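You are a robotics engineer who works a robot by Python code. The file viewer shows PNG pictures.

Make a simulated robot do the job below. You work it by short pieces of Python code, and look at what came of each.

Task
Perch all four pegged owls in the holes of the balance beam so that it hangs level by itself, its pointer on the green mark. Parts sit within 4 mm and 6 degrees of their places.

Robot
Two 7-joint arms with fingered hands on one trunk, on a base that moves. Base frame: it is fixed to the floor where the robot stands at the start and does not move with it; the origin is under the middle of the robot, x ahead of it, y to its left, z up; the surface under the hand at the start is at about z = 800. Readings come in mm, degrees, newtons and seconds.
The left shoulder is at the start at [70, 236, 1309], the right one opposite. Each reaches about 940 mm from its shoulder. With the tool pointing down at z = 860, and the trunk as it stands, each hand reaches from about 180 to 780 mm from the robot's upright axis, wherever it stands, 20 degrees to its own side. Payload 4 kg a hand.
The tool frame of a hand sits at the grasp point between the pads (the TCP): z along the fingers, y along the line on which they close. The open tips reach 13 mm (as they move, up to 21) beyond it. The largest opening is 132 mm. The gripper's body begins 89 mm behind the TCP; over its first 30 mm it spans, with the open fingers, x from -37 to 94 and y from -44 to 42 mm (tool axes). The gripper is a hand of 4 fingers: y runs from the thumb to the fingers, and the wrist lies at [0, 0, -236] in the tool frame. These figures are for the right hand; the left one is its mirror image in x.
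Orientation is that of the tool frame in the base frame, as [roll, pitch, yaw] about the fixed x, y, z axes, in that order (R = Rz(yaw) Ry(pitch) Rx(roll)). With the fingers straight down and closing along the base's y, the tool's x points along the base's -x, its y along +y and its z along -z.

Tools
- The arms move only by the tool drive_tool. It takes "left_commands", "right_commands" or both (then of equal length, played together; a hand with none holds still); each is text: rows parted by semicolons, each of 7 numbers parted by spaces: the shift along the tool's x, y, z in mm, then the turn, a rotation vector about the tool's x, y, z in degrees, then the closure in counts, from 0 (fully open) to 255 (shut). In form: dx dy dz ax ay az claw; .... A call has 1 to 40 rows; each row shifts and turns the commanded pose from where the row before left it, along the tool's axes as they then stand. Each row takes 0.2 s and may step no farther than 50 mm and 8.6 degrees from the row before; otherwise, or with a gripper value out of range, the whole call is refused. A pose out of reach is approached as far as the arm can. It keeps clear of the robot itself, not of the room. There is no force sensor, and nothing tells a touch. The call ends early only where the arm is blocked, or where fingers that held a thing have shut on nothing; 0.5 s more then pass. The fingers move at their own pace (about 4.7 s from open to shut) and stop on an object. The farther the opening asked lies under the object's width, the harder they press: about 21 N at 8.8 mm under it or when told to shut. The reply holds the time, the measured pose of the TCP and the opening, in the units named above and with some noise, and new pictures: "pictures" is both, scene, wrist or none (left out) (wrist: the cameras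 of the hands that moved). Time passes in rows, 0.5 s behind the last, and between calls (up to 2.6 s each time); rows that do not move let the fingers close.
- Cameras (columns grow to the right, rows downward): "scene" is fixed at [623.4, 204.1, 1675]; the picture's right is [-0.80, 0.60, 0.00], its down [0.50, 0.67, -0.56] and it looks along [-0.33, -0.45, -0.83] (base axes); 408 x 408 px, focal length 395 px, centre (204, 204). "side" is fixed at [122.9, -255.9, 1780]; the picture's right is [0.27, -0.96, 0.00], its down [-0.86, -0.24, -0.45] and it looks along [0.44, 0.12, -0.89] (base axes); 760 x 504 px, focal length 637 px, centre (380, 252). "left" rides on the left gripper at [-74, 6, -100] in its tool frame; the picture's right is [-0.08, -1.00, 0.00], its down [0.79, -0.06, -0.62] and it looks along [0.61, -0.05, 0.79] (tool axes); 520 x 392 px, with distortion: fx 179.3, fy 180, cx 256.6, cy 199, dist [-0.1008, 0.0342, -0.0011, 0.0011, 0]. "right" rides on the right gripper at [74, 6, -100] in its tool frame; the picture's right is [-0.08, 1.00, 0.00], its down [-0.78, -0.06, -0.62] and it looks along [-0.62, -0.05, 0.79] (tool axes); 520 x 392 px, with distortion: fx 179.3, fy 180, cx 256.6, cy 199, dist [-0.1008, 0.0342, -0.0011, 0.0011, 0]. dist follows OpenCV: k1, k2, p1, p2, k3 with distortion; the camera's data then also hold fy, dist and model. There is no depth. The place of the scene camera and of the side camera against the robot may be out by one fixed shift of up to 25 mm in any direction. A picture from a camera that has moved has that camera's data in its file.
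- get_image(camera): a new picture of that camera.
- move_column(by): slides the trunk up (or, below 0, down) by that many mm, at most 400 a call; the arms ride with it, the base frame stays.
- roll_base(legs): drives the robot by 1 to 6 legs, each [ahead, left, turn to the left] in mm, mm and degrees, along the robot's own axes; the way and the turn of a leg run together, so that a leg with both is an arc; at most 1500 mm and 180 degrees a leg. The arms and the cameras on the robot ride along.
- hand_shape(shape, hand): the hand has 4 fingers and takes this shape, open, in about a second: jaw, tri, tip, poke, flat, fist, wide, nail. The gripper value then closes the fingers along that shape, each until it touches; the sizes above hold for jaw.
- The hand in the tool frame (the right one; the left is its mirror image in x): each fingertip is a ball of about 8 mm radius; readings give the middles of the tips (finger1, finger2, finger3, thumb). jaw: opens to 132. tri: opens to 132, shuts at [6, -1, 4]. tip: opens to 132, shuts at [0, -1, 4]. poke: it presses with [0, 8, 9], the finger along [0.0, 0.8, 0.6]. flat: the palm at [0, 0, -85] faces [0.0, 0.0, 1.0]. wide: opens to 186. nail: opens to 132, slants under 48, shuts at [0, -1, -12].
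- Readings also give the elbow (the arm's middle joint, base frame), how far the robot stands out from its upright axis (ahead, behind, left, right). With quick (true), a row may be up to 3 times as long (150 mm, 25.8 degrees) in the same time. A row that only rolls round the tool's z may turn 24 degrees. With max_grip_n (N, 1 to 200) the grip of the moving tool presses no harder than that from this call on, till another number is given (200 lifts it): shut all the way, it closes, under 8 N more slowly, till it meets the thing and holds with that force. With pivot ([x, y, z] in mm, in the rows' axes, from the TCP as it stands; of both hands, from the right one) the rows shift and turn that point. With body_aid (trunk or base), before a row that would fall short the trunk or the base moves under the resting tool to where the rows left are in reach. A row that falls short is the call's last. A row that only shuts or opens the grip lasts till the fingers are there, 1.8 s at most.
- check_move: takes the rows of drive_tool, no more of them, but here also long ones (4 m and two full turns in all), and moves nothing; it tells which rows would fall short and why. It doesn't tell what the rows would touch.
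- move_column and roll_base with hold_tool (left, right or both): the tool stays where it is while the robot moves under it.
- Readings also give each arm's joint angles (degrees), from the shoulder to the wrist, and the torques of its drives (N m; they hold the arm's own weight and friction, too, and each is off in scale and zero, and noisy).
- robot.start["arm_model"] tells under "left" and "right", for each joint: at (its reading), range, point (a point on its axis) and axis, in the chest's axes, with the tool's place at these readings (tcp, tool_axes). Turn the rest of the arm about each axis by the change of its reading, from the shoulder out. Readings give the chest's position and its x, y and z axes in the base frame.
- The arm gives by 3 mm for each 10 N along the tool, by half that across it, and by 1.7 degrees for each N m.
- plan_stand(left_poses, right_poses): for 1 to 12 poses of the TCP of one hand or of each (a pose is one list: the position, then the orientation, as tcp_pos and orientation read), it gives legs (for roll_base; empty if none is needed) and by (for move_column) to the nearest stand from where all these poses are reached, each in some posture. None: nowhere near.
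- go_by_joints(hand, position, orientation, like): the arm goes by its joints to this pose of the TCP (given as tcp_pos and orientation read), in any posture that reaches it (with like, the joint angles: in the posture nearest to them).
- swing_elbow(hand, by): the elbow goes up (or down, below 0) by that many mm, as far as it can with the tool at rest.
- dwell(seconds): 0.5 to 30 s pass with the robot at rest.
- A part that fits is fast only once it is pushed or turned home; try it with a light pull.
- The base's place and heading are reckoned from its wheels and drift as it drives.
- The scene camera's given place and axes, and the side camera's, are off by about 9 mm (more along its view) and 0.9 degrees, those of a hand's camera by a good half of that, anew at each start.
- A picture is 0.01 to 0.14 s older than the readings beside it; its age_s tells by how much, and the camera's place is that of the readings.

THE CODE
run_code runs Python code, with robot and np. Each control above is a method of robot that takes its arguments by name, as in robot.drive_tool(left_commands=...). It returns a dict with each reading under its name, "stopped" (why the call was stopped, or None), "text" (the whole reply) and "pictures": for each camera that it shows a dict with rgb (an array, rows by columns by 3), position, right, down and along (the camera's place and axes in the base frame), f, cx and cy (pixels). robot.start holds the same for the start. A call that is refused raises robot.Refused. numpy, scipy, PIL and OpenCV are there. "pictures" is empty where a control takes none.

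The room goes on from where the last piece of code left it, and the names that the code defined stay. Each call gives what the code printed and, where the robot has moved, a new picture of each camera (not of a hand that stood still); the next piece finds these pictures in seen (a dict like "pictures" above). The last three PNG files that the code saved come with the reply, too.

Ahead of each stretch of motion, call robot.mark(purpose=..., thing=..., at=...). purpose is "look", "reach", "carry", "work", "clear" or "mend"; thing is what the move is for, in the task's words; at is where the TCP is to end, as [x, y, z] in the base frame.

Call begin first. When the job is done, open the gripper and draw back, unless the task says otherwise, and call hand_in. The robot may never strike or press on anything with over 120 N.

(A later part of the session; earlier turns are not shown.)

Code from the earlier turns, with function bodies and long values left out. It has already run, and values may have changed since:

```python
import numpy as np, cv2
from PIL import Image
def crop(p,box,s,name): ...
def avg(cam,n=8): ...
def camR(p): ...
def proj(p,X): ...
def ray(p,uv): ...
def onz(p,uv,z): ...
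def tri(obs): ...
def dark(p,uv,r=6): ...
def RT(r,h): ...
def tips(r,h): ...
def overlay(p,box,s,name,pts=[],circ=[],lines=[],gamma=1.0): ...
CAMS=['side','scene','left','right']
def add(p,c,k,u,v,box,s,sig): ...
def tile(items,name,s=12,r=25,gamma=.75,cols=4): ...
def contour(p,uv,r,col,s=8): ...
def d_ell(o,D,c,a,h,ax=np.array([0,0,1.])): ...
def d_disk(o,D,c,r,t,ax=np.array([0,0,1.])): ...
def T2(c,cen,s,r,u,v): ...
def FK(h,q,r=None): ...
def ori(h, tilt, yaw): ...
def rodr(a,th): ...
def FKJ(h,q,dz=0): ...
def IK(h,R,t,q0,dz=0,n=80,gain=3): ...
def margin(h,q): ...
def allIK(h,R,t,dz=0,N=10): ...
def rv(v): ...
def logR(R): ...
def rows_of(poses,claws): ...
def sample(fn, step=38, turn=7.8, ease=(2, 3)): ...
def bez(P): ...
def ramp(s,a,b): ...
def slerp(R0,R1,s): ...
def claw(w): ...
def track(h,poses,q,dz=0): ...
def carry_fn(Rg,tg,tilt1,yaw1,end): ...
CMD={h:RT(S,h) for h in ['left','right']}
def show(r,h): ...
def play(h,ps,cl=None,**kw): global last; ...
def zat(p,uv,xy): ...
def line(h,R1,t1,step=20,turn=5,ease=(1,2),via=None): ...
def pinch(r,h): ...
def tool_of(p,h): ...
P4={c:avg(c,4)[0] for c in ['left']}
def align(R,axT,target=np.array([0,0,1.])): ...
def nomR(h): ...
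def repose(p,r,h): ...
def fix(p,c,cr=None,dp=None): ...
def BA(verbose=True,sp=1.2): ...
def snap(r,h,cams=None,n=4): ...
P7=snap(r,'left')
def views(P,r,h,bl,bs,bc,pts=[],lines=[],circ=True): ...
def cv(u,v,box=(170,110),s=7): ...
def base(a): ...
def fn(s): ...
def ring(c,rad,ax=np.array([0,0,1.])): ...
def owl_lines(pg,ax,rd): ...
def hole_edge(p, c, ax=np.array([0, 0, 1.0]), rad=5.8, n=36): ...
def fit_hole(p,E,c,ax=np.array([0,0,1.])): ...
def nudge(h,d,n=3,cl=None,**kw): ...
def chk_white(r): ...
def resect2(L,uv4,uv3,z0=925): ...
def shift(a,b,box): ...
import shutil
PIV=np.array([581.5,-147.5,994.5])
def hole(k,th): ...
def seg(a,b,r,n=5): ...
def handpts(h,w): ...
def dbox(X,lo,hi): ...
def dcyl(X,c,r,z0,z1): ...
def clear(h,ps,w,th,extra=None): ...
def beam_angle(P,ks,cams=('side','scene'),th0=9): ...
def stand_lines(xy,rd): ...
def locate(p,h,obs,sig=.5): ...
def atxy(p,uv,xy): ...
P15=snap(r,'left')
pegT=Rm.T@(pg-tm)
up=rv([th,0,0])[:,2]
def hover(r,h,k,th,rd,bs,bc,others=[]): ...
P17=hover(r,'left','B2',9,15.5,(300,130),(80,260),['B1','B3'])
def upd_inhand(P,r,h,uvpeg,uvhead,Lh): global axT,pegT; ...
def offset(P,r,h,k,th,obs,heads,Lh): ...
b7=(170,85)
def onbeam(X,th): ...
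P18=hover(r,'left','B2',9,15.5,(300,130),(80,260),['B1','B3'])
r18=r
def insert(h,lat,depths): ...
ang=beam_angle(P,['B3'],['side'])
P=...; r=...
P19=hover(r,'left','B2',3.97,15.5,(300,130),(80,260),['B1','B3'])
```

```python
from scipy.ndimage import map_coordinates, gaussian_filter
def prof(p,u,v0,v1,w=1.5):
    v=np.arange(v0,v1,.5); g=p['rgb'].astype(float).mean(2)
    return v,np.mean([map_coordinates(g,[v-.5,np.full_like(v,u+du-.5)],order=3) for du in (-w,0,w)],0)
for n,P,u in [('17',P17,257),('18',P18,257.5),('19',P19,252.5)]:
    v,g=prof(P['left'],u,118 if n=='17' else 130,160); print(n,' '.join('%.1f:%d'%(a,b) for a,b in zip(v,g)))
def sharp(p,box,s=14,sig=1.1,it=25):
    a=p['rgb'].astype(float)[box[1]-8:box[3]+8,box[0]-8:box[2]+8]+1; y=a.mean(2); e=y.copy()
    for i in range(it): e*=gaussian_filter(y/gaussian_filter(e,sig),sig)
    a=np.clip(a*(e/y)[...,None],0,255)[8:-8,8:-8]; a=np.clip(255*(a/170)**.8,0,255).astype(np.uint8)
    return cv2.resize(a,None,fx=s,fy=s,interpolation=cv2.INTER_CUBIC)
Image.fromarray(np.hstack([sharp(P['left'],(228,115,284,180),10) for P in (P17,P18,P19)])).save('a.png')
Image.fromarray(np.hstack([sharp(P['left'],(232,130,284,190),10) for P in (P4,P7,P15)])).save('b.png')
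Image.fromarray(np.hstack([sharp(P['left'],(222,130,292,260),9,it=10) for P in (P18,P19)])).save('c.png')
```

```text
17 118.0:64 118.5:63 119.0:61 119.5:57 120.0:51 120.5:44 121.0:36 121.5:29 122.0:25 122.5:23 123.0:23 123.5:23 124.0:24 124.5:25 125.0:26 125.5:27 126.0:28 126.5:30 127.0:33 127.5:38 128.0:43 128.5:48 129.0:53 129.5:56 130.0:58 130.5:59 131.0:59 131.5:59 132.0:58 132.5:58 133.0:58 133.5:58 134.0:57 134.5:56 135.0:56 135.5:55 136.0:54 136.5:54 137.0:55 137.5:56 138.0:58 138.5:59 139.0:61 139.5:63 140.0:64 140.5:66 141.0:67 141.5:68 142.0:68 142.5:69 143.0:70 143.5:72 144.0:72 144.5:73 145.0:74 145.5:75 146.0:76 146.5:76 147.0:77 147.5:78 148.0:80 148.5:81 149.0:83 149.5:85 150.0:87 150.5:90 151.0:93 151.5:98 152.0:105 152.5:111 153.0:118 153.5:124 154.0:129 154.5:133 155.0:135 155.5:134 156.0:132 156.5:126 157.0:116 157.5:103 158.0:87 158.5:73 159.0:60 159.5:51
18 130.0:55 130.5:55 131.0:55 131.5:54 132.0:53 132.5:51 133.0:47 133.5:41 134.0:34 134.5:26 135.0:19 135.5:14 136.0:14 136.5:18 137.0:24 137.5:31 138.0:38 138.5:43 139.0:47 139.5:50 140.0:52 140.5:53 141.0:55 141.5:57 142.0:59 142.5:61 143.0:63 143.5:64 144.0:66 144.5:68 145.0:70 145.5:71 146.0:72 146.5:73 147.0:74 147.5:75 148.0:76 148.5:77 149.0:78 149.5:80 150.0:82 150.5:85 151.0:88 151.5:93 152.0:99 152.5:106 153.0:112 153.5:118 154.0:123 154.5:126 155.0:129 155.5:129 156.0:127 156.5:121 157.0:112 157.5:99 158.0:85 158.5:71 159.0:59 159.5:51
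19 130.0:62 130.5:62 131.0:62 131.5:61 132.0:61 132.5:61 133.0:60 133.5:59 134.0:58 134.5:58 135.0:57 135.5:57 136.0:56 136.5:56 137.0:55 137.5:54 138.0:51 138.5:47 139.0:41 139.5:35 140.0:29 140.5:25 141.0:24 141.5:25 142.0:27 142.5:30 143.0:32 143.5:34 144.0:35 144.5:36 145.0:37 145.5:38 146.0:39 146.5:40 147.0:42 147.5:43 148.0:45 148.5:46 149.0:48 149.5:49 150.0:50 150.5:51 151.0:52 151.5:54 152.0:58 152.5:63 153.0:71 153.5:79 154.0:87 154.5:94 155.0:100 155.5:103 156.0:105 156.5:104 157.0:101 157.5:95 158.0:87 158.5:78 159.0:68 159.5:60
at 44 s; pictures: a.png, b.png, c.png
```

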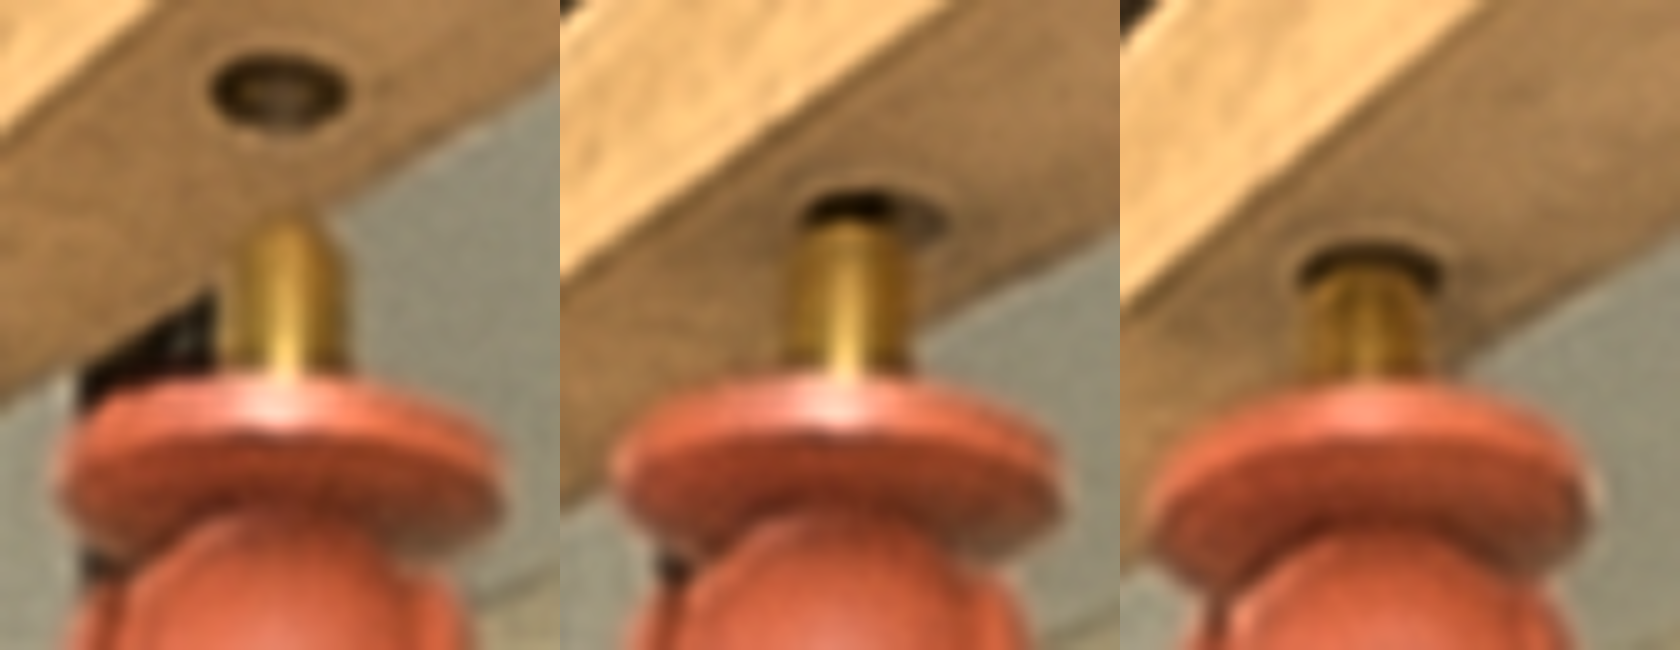

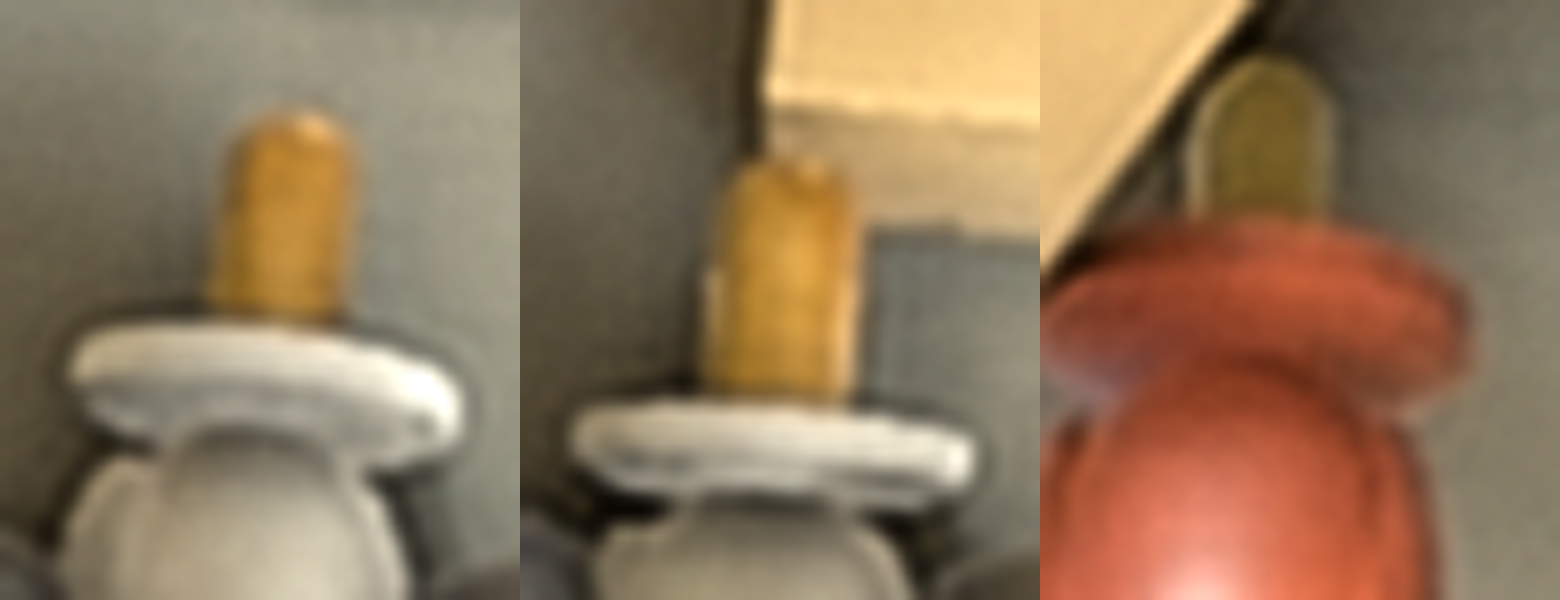

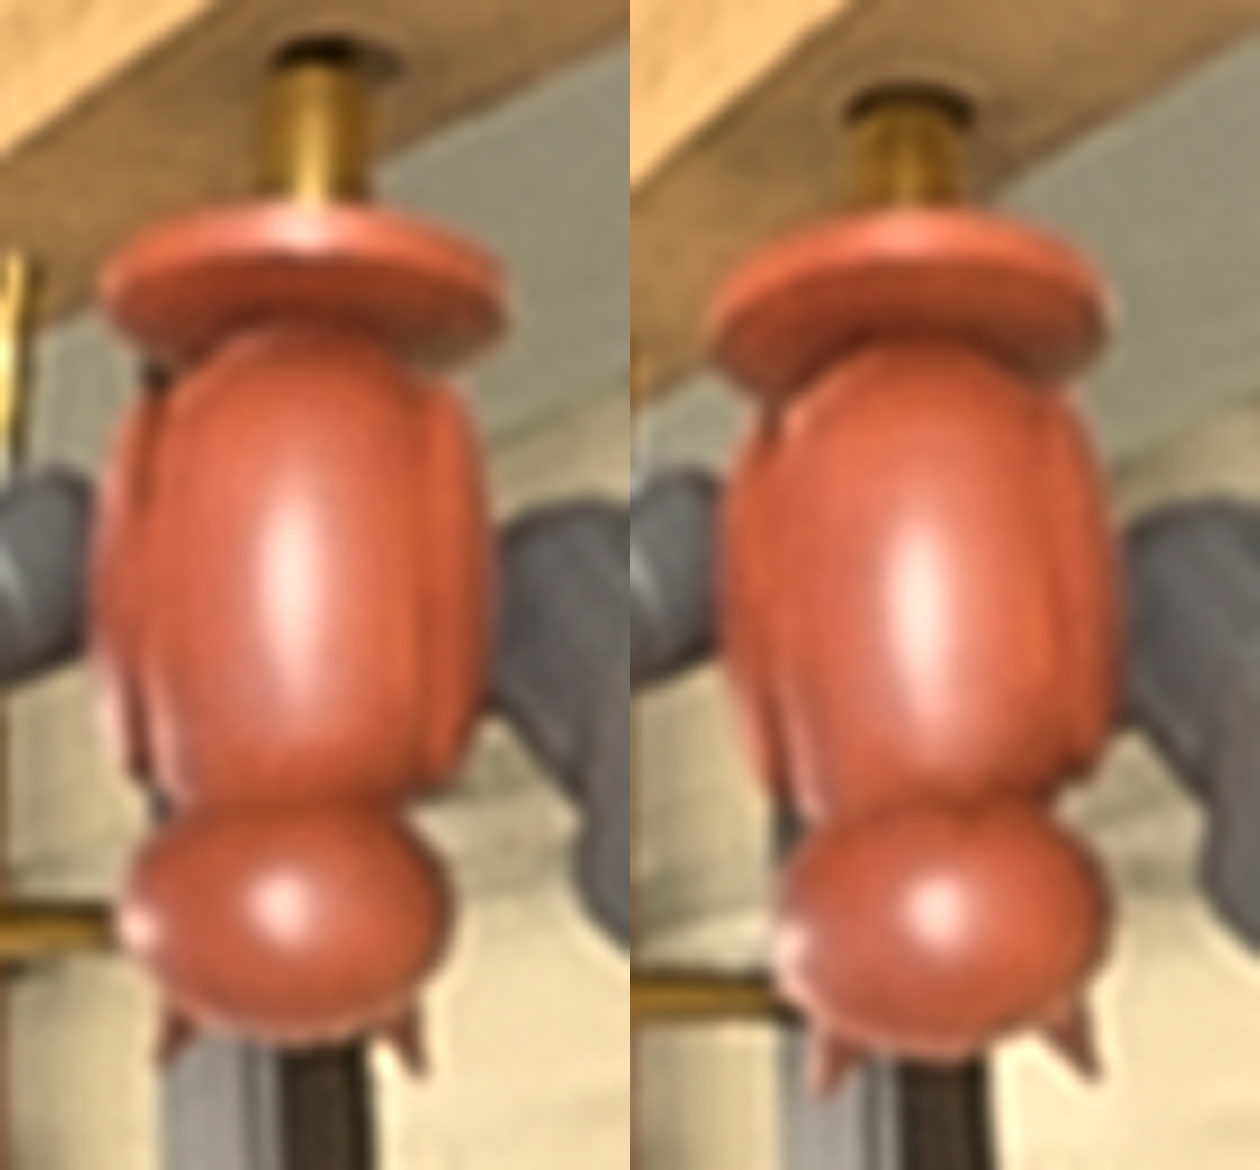

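```python
robot.mark(purpose='mend',thing='red owl',at=[581,-87,955])
Ra,ta=CMD['left']; tip=ta+Ra@pegT+np.array([-1,-5,0])
a0=np.array([.033,-.048,1]); a0/=np.linalg.norm(a0); up=rv([4.7,0,0])[:,2]
D=align(np.eye(3),a0,up); dep=np.array([.5,-.86,-.06])
Rb=D@Ra; tb=tip+D@(ta-tip)+2.6*dep; print(tb-ta)
r=play('left',[(slerp(Ra,Rb,s),ta+(tb-ta)*s) for s in (0,.3,.7,1)])
P20=snap(r,'left'); r20=r; print(beam_angle(P20,['B3'],['side'],4))
Image.fromarray(np.hstack([sharp(P['left'],(222,125,292,260),9,it=15) for P in (P19,P20)])).save('c.png')
```

```text
[-0.18 -3.76 -0.3 ]
None t 45.3 [580.3, -89.2, 972.5] [-169.7, -33.5, -61.2] w 22.7
 tips [[-23.0, 81.7, 1.7], [-0.2, 18.0, 6.8], [22.6, 81.8, 0.8], [0.0, -23.3, 3.6]]
 q [100.3, 13.2, -116.6, 101.1, -38.5, -18.7, 25.6] tau [20.53, 1.25, 8.91, -1.19, 0.97, -0.07, 0.13] chest [3.6, -2.2, 1309.2] [0.1, -0.5, -0.3]
 err [ 0.55  1.16 -0.59] [0.11 0.07 0.21]
[('side', 'B3', 4.22, array([0.03, 0.09]))]
at 45 s; pictures: scene, left, side, c.png
```

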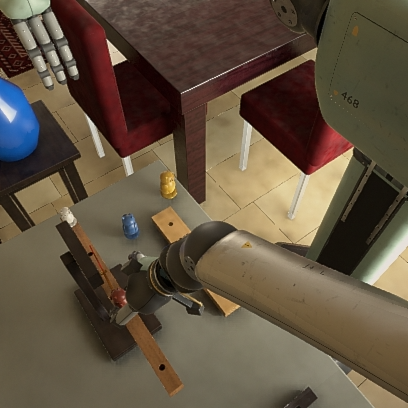

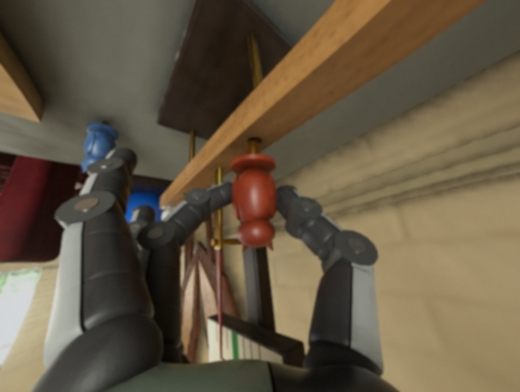

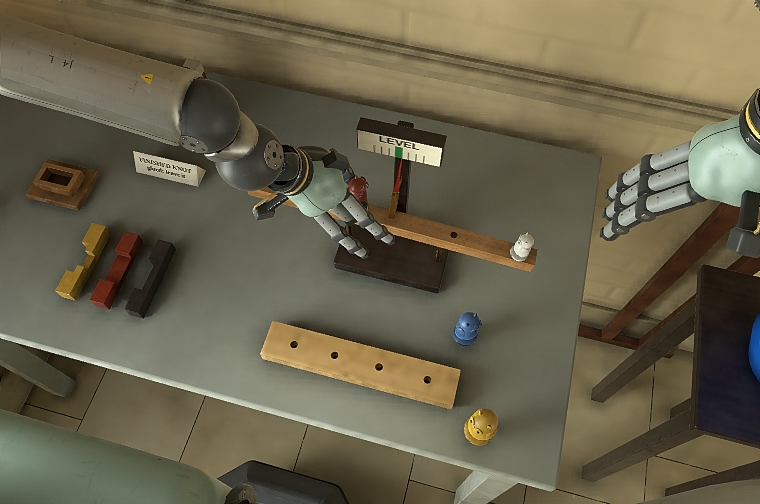

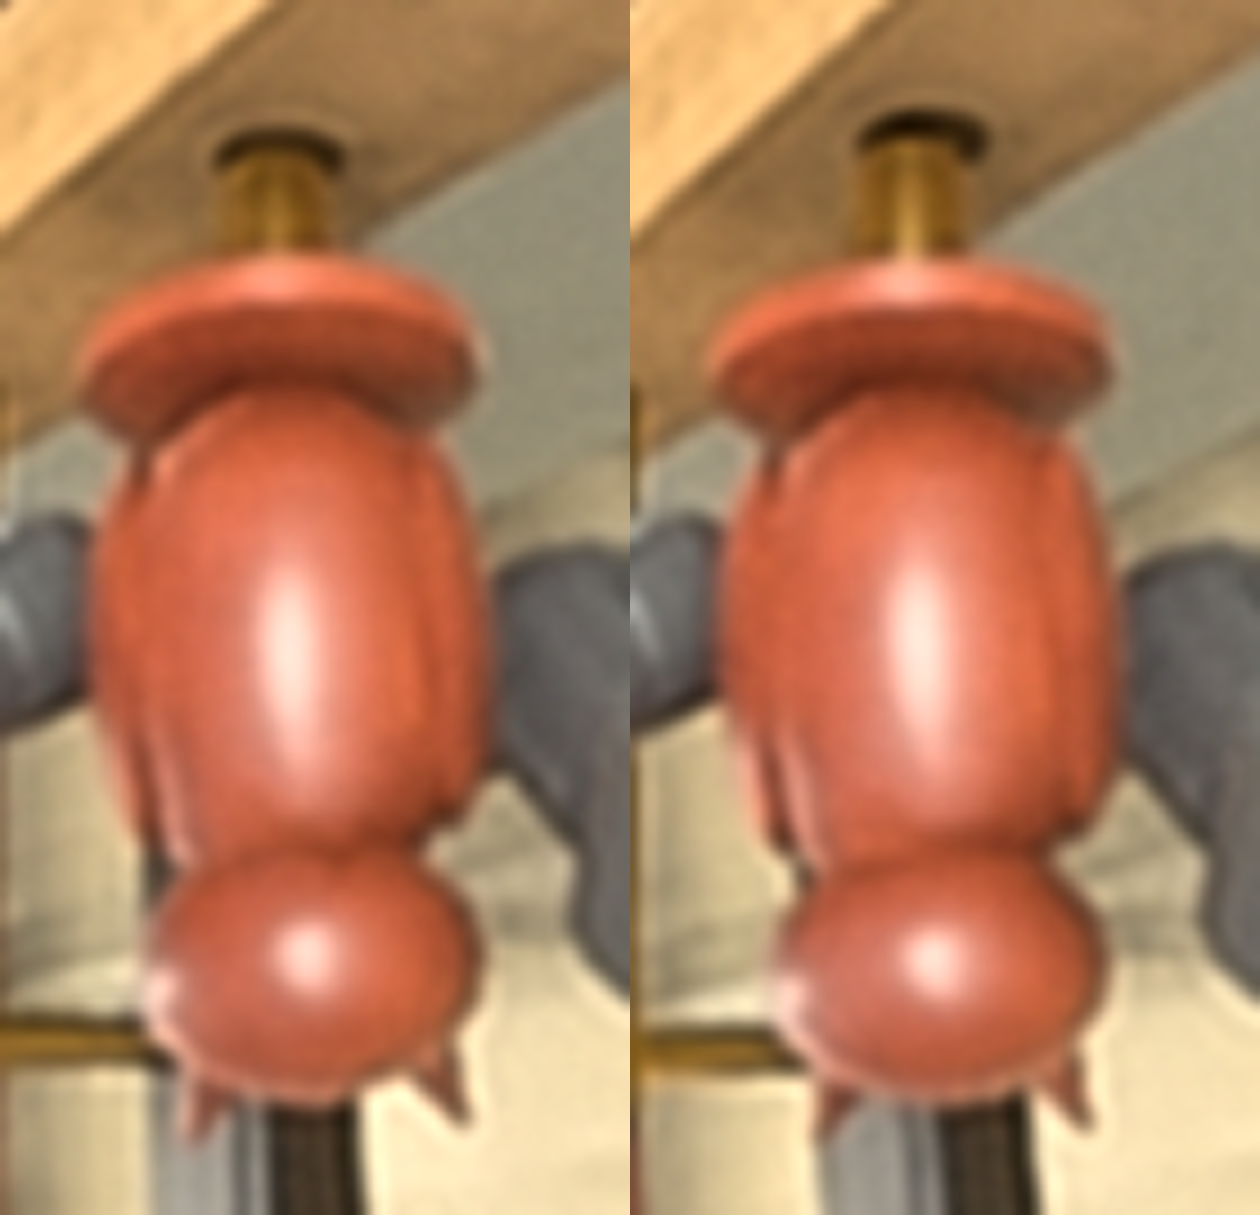

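```python
up=rv([2.5,0,0])[:,2]
r=insert('left',np.zeros(3),[1,3,5,6.5])
P21=snap(r,'left'); r21=r; print(beam_angle(P21,['B3'],['side'],3))
Image.fromarray(np.hstack([sharp(P['left'],(222,125,292,260),9,it=15) for P in (P20,P21)])).save('c.png')
```

```text
None t 46.5 [579.6, -87.9, 965.9] [-169.7, -33.5, -61.2] w 22.3
 tips [[-23.0, 81.7, 1.7], [-0.2, 18.0, 6.8], [22.6, 81.8, 0.8], [0.0, -23.3, 3.6]]
 q [99.6, 13.2, -117.0, 100.9, -38.0, -19.2, 25.0] tau [19.91, 0.45, 8.43, -1.31, 0.74, -0.25, 0.2] chest [3.4, -2.0, 1309.2] [0.1, -0.5, -0.3]
 err [-0.15  2.17 -0.7 ] [0.11 0.07 0.21]
[('side', 'B3', -1.05, array([0.08, 0.19]))]
at 47 s; pictures: scene, left, side, c.png
```

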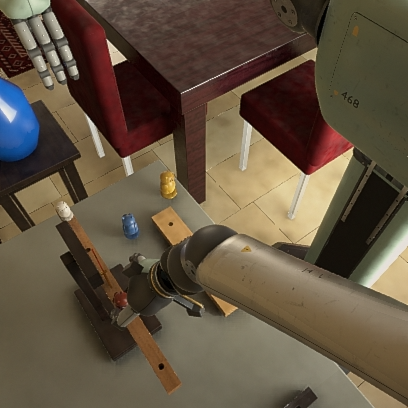

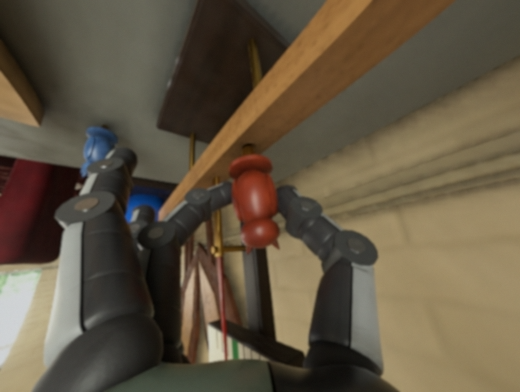

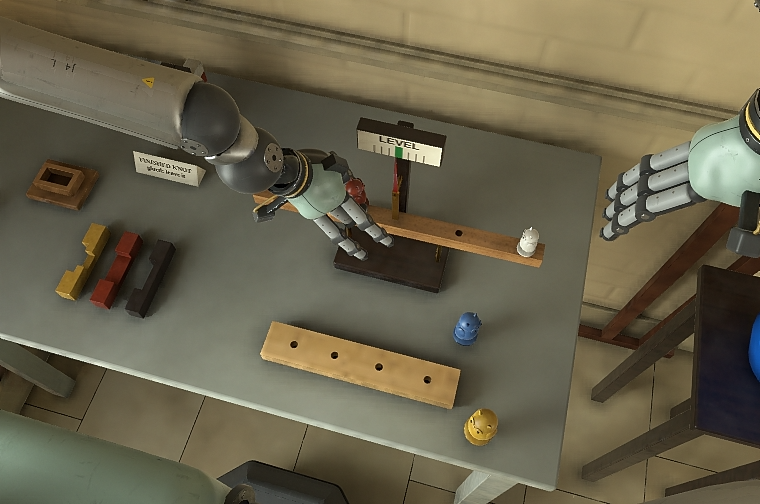

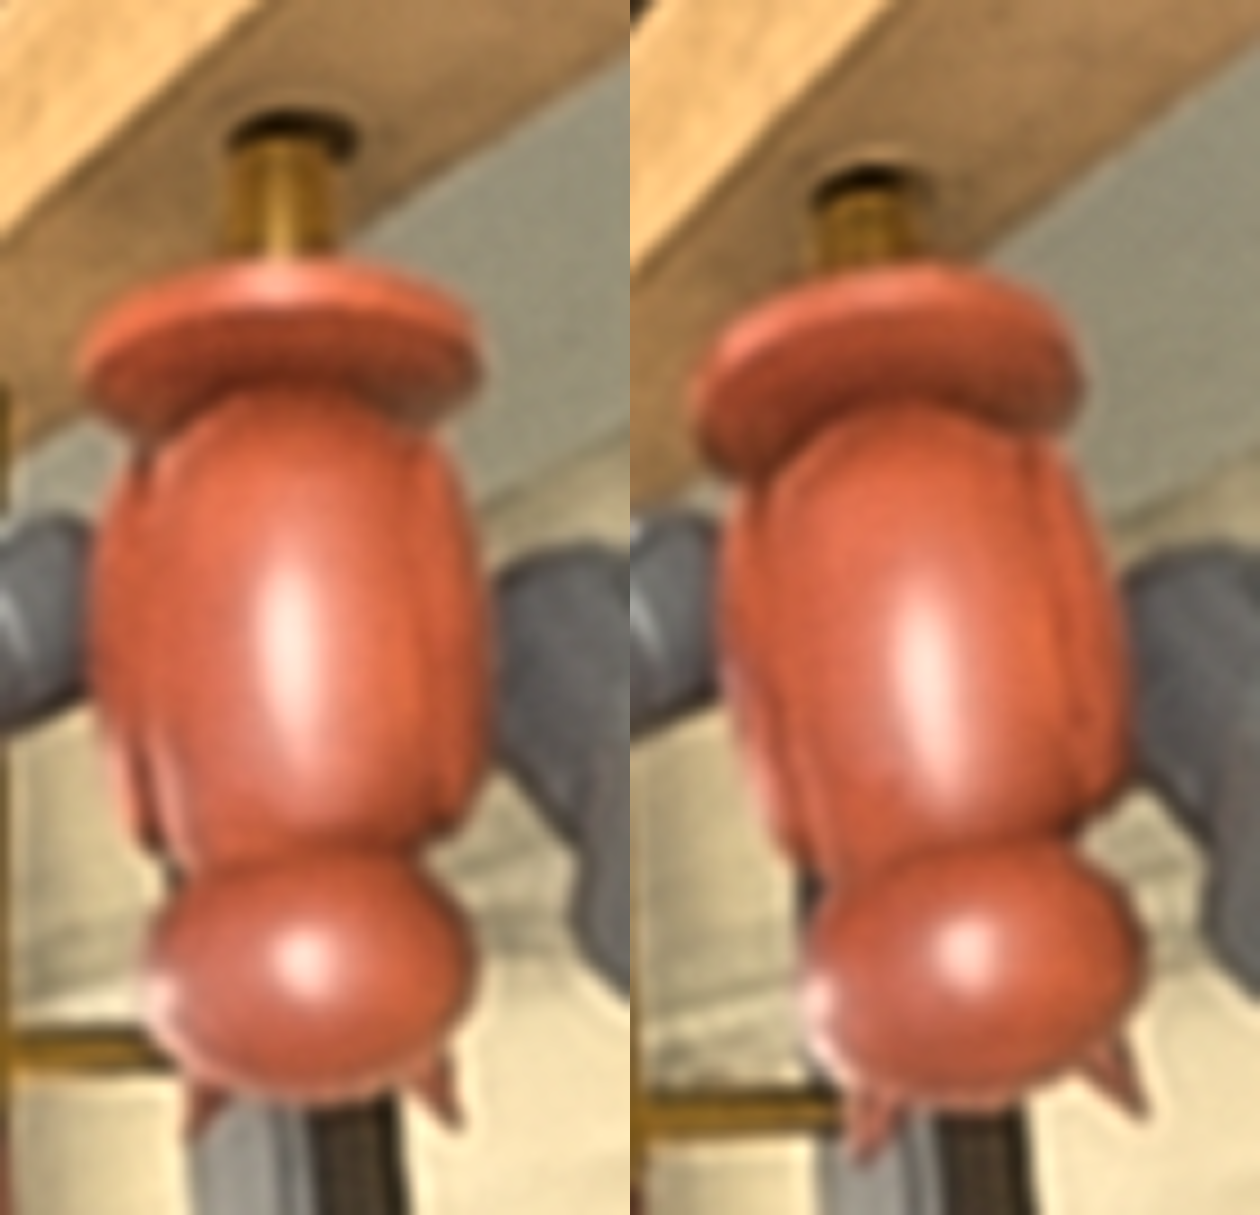

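```python
pr,_=avg('right',8); repose(pr,r21,'right'); P21['right']=pr
Fr=fix(pr,'right'); u=proj(Fr,hole('B2',-1.05))[0]; print(u,Fr['position'])
overlay(Fr,(370,105,470,195),11,'a.png',lines=[ring(hole(k,-1.05),5.3) for k in ['B2','B3','B1']],gamma=.7)
views(P21,r21,'left',(170,85,340,265),(300,130),(80,260),lines=[ring(hole('B2',-1.05),5.3)],circ=False); shutil.copy('a.png','b.png')
overlay(Fr,(370,105,470,195),11,'a.png',lines=[ring(hole(k,-1.05),5.3) for k in ['B2','B3','B1']],gamma=.7)
```

```text
[415.08 145.42] [ 407.76 -452.2  1318.92]
at 47 s; pictures: c.png, b.png, a.png
```

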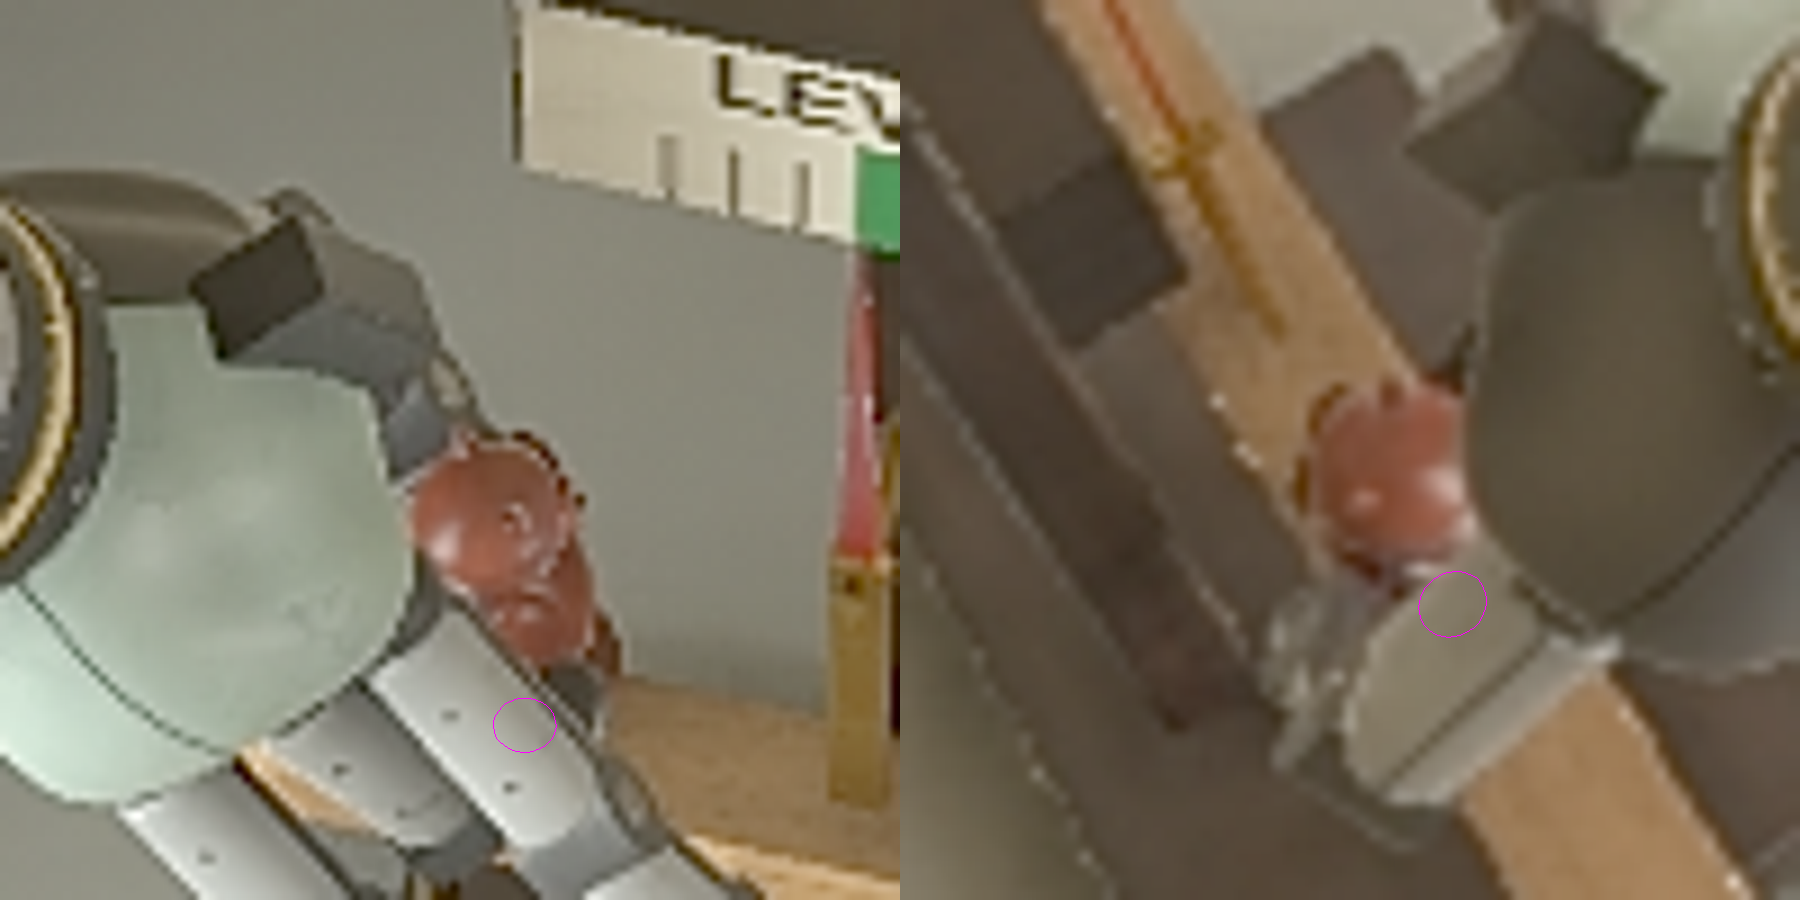

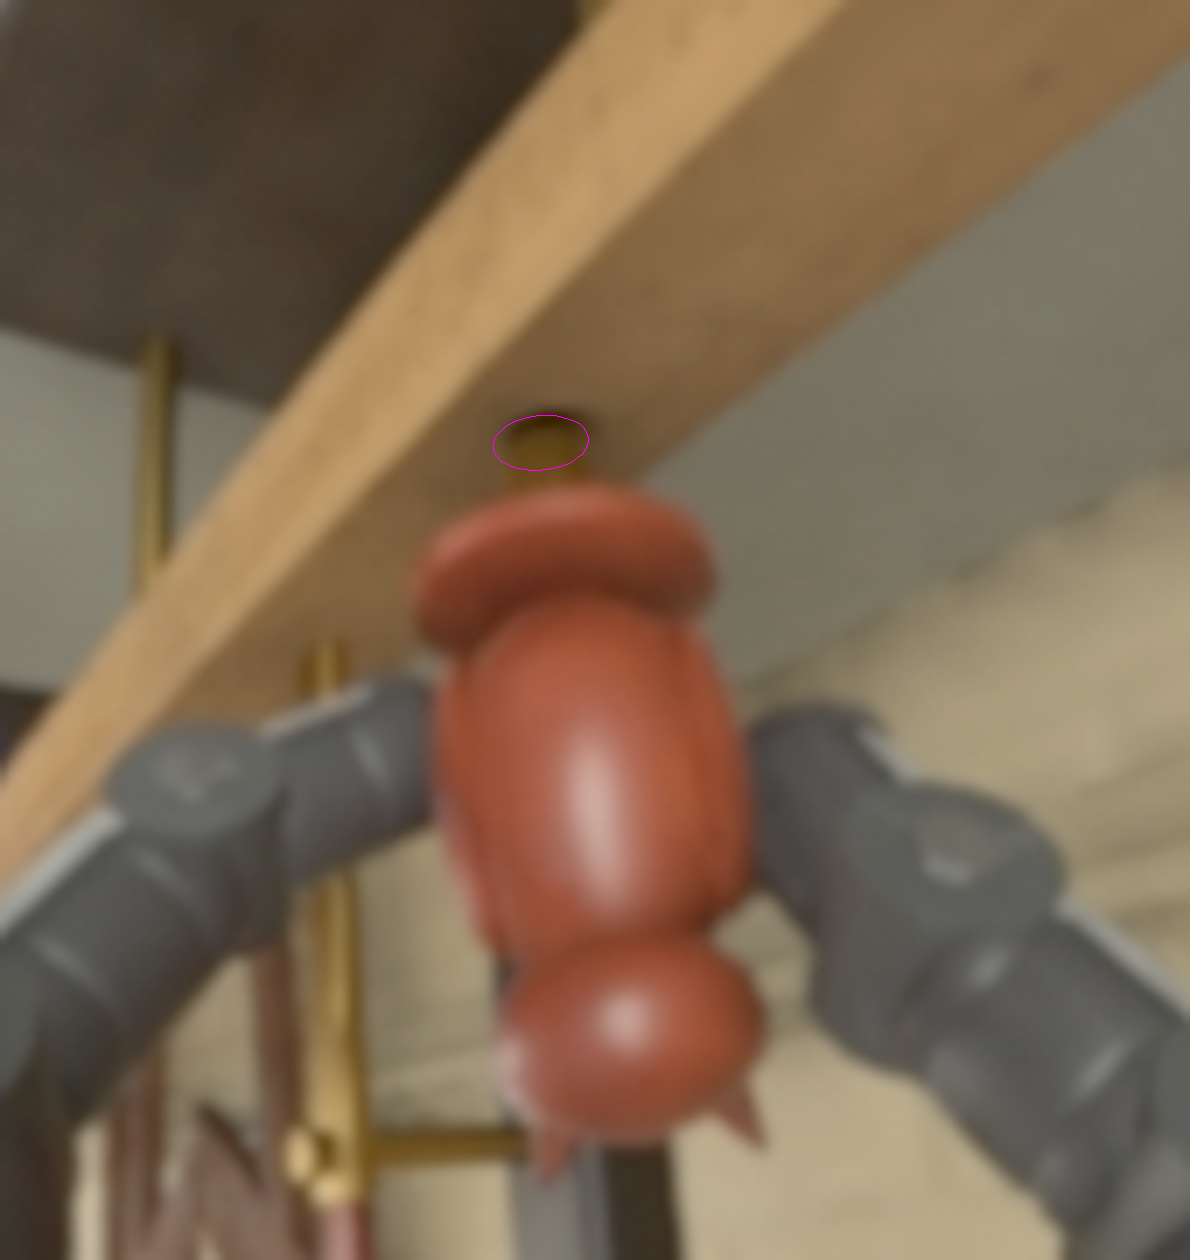

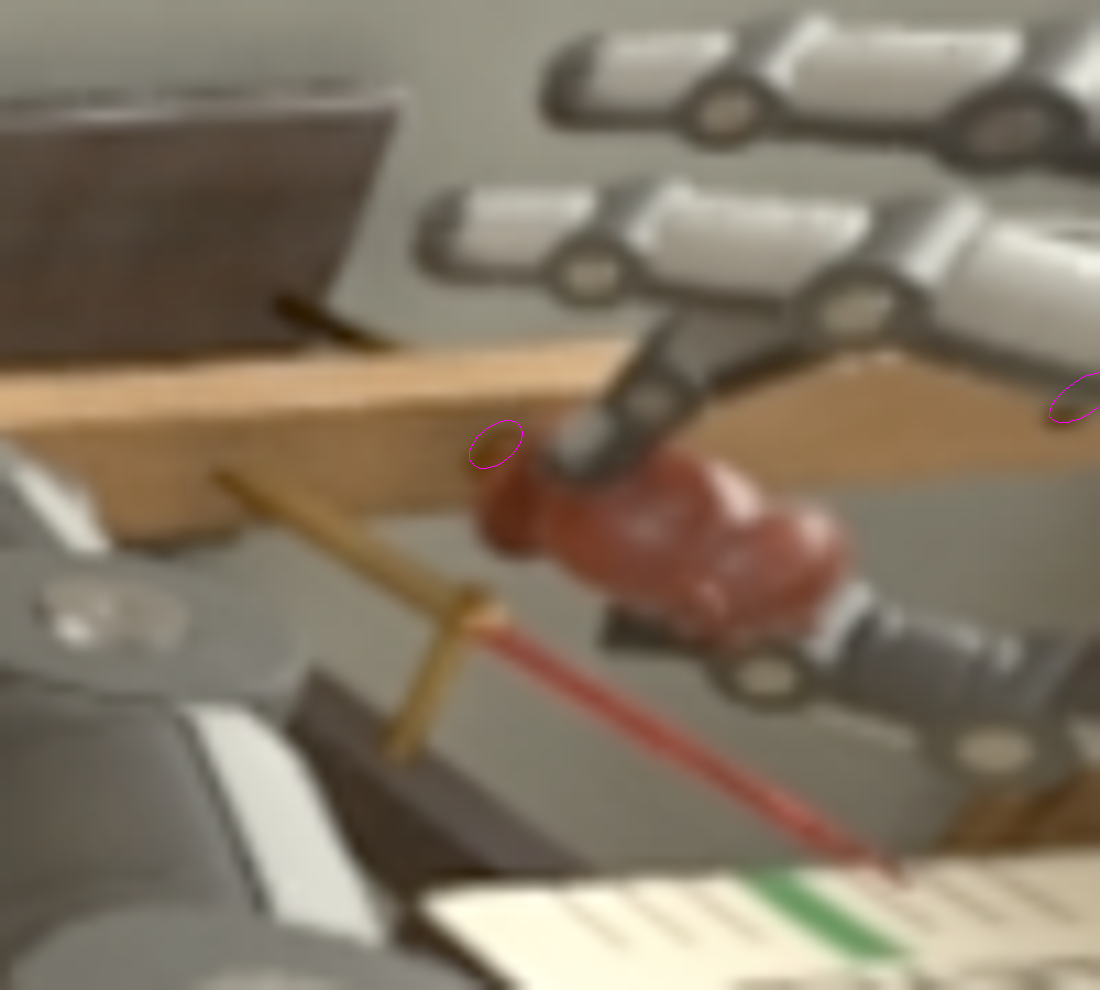

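```python
F={c:fix(P21[c],c) for c in P21}
hd3,e=tri([(F['left'],cv(632,1035,b7)),(F['side'],cv(492,517,(300,130),9)),(F['scene'],cv(491,470,(80,260),12)),(F['right'],cv(783,570,(370,105),11))]); print(hd3,e)
tip=hole('B2',-1.05)+[-.8,0,-1]; a0=(hd3-tip); print(np.linalg.norm(a0)); a0/=np.linalg.norm(a0); print(a0,rv([-1.05,0,0])[:,2])
Ra,ta=CMD['left']; D0=logR(align(np.eye(3),a0,rv([-1.05,0,0])[:,2])); print(D0)
def fn(s):
    D=rv(D0*s); R=D@Ra; t=tip+D@(ta-tip)+np.array([.6,-.5,0])*s; G=rv([-7.95*s,0,0]); return G@R,PIV+G@(t-PIV)
ps=[fn(s) for s in (0,.08,.25,.45,.65,.85,1)]; print([p[1].round(1) for p in ps])
upL=rv([-9,0,0])[:,2]
print(clear('left',[ps[-1],(ps[-1][0],ps[-1][1]-18*upL)],50,-9)); print(robot.check_move(left_commands=rows_of(ps+[(ps[-1][0],ps[-1][1]-18*upL)],255))['text'])
```

```text
[581.   -86.04 989.02] [array([-0.4,  0.3]), array([-0.9, -0.7]), array([0.5, 0.7]), array([-1.3, -0. ])]
66.78198741406723
[0.01 0.07 1.  ] [0.   0.02 1.  ]
[ 3.03 -0.39  0.01]
[array([579.8, -90.1, 966.6]), array([579.8, -90.6, 966. ]), array([579.8, -91.8, 964.6]), array([579.9, -93.2, 963.1]), array([579.9, -94.7, 961.7]), array([580. , -96.1, 960.3]), array([580.1, -97.3, 959.3])]
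{'table': 108, 'rack': 112, 'plate': 96, 'dial': 36, 'beam': 9, 'stem': 29, 'white': 175, 'blue': 115, 'yellow': 217}
every row is in reach
left fingertips at the last pose, as now bent (base frame): [[505.0, -131.0, 916.0], [568.0, -112.0, 934.0], [523.0, -162.0, 945.0], [601.0, -88.0, 940.0]]
at 47 s; pictures: scene, side
```

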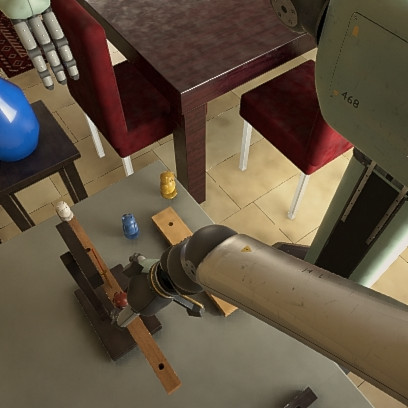

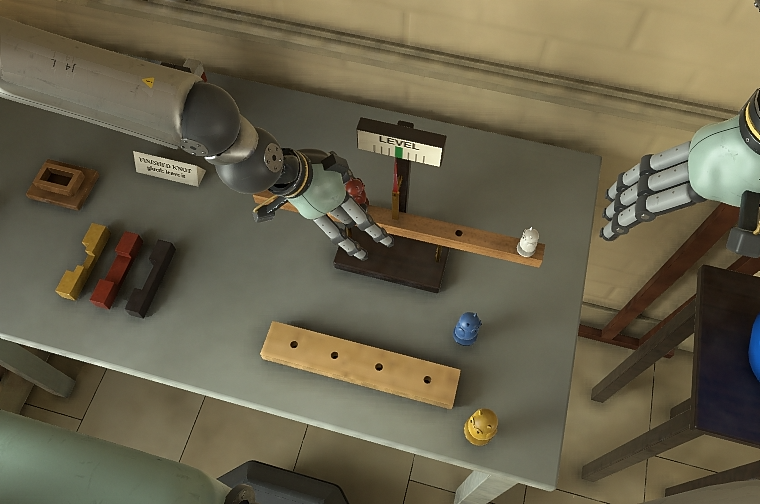

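```python
robot.mark(purpose='work',thing='red owl',at=[580,-100,942])
r=play('left',ps)
P22=snap(r,'left',CAMS); r22=r; repose(P22['right'],r,'right'); print(beam_angle(P22,['B3'],['side'],-8))
Image.fromarray(np.hstack([sharp(P['left'],(222,125,292,260),9,it=15) for P in (P21,P22)])).save('b.png')
views(P22,r22,'left',(170,85,340,265),(300,130),(80,260),lines=[ring(hole('B2',-9),5.3,upL)],circ=False)
```

```text
None t 48.0 [580.2, -95.1, 959.1] [-172.1, -38.0, -59.7] w 22.1
 tips [[-23.0, 81.7, 1.7], [-0.2, 18.0, 6.8], [22.6, 81.8, 0.8], [0.0, -23.3, 3.6]]
 q [96.8, 15.6, -117.3, 101.4, -31.8, -21.3, 21.9] tau [19.86, 0.92, 8.7, -0.23, 0.97, 0.07, 0.18] chest [3.3, -1.6, 1309.2] [0.1, -0.5, -0.3]
 err [ 0.15  2.19 -0.18] [ 0.16 -0.04  0.27]
[('side', 'B3', -8.85, array([0.05, 0.08]))]
at 48 s; pictures: scene, left, side, b.png, a.png, c.png
```

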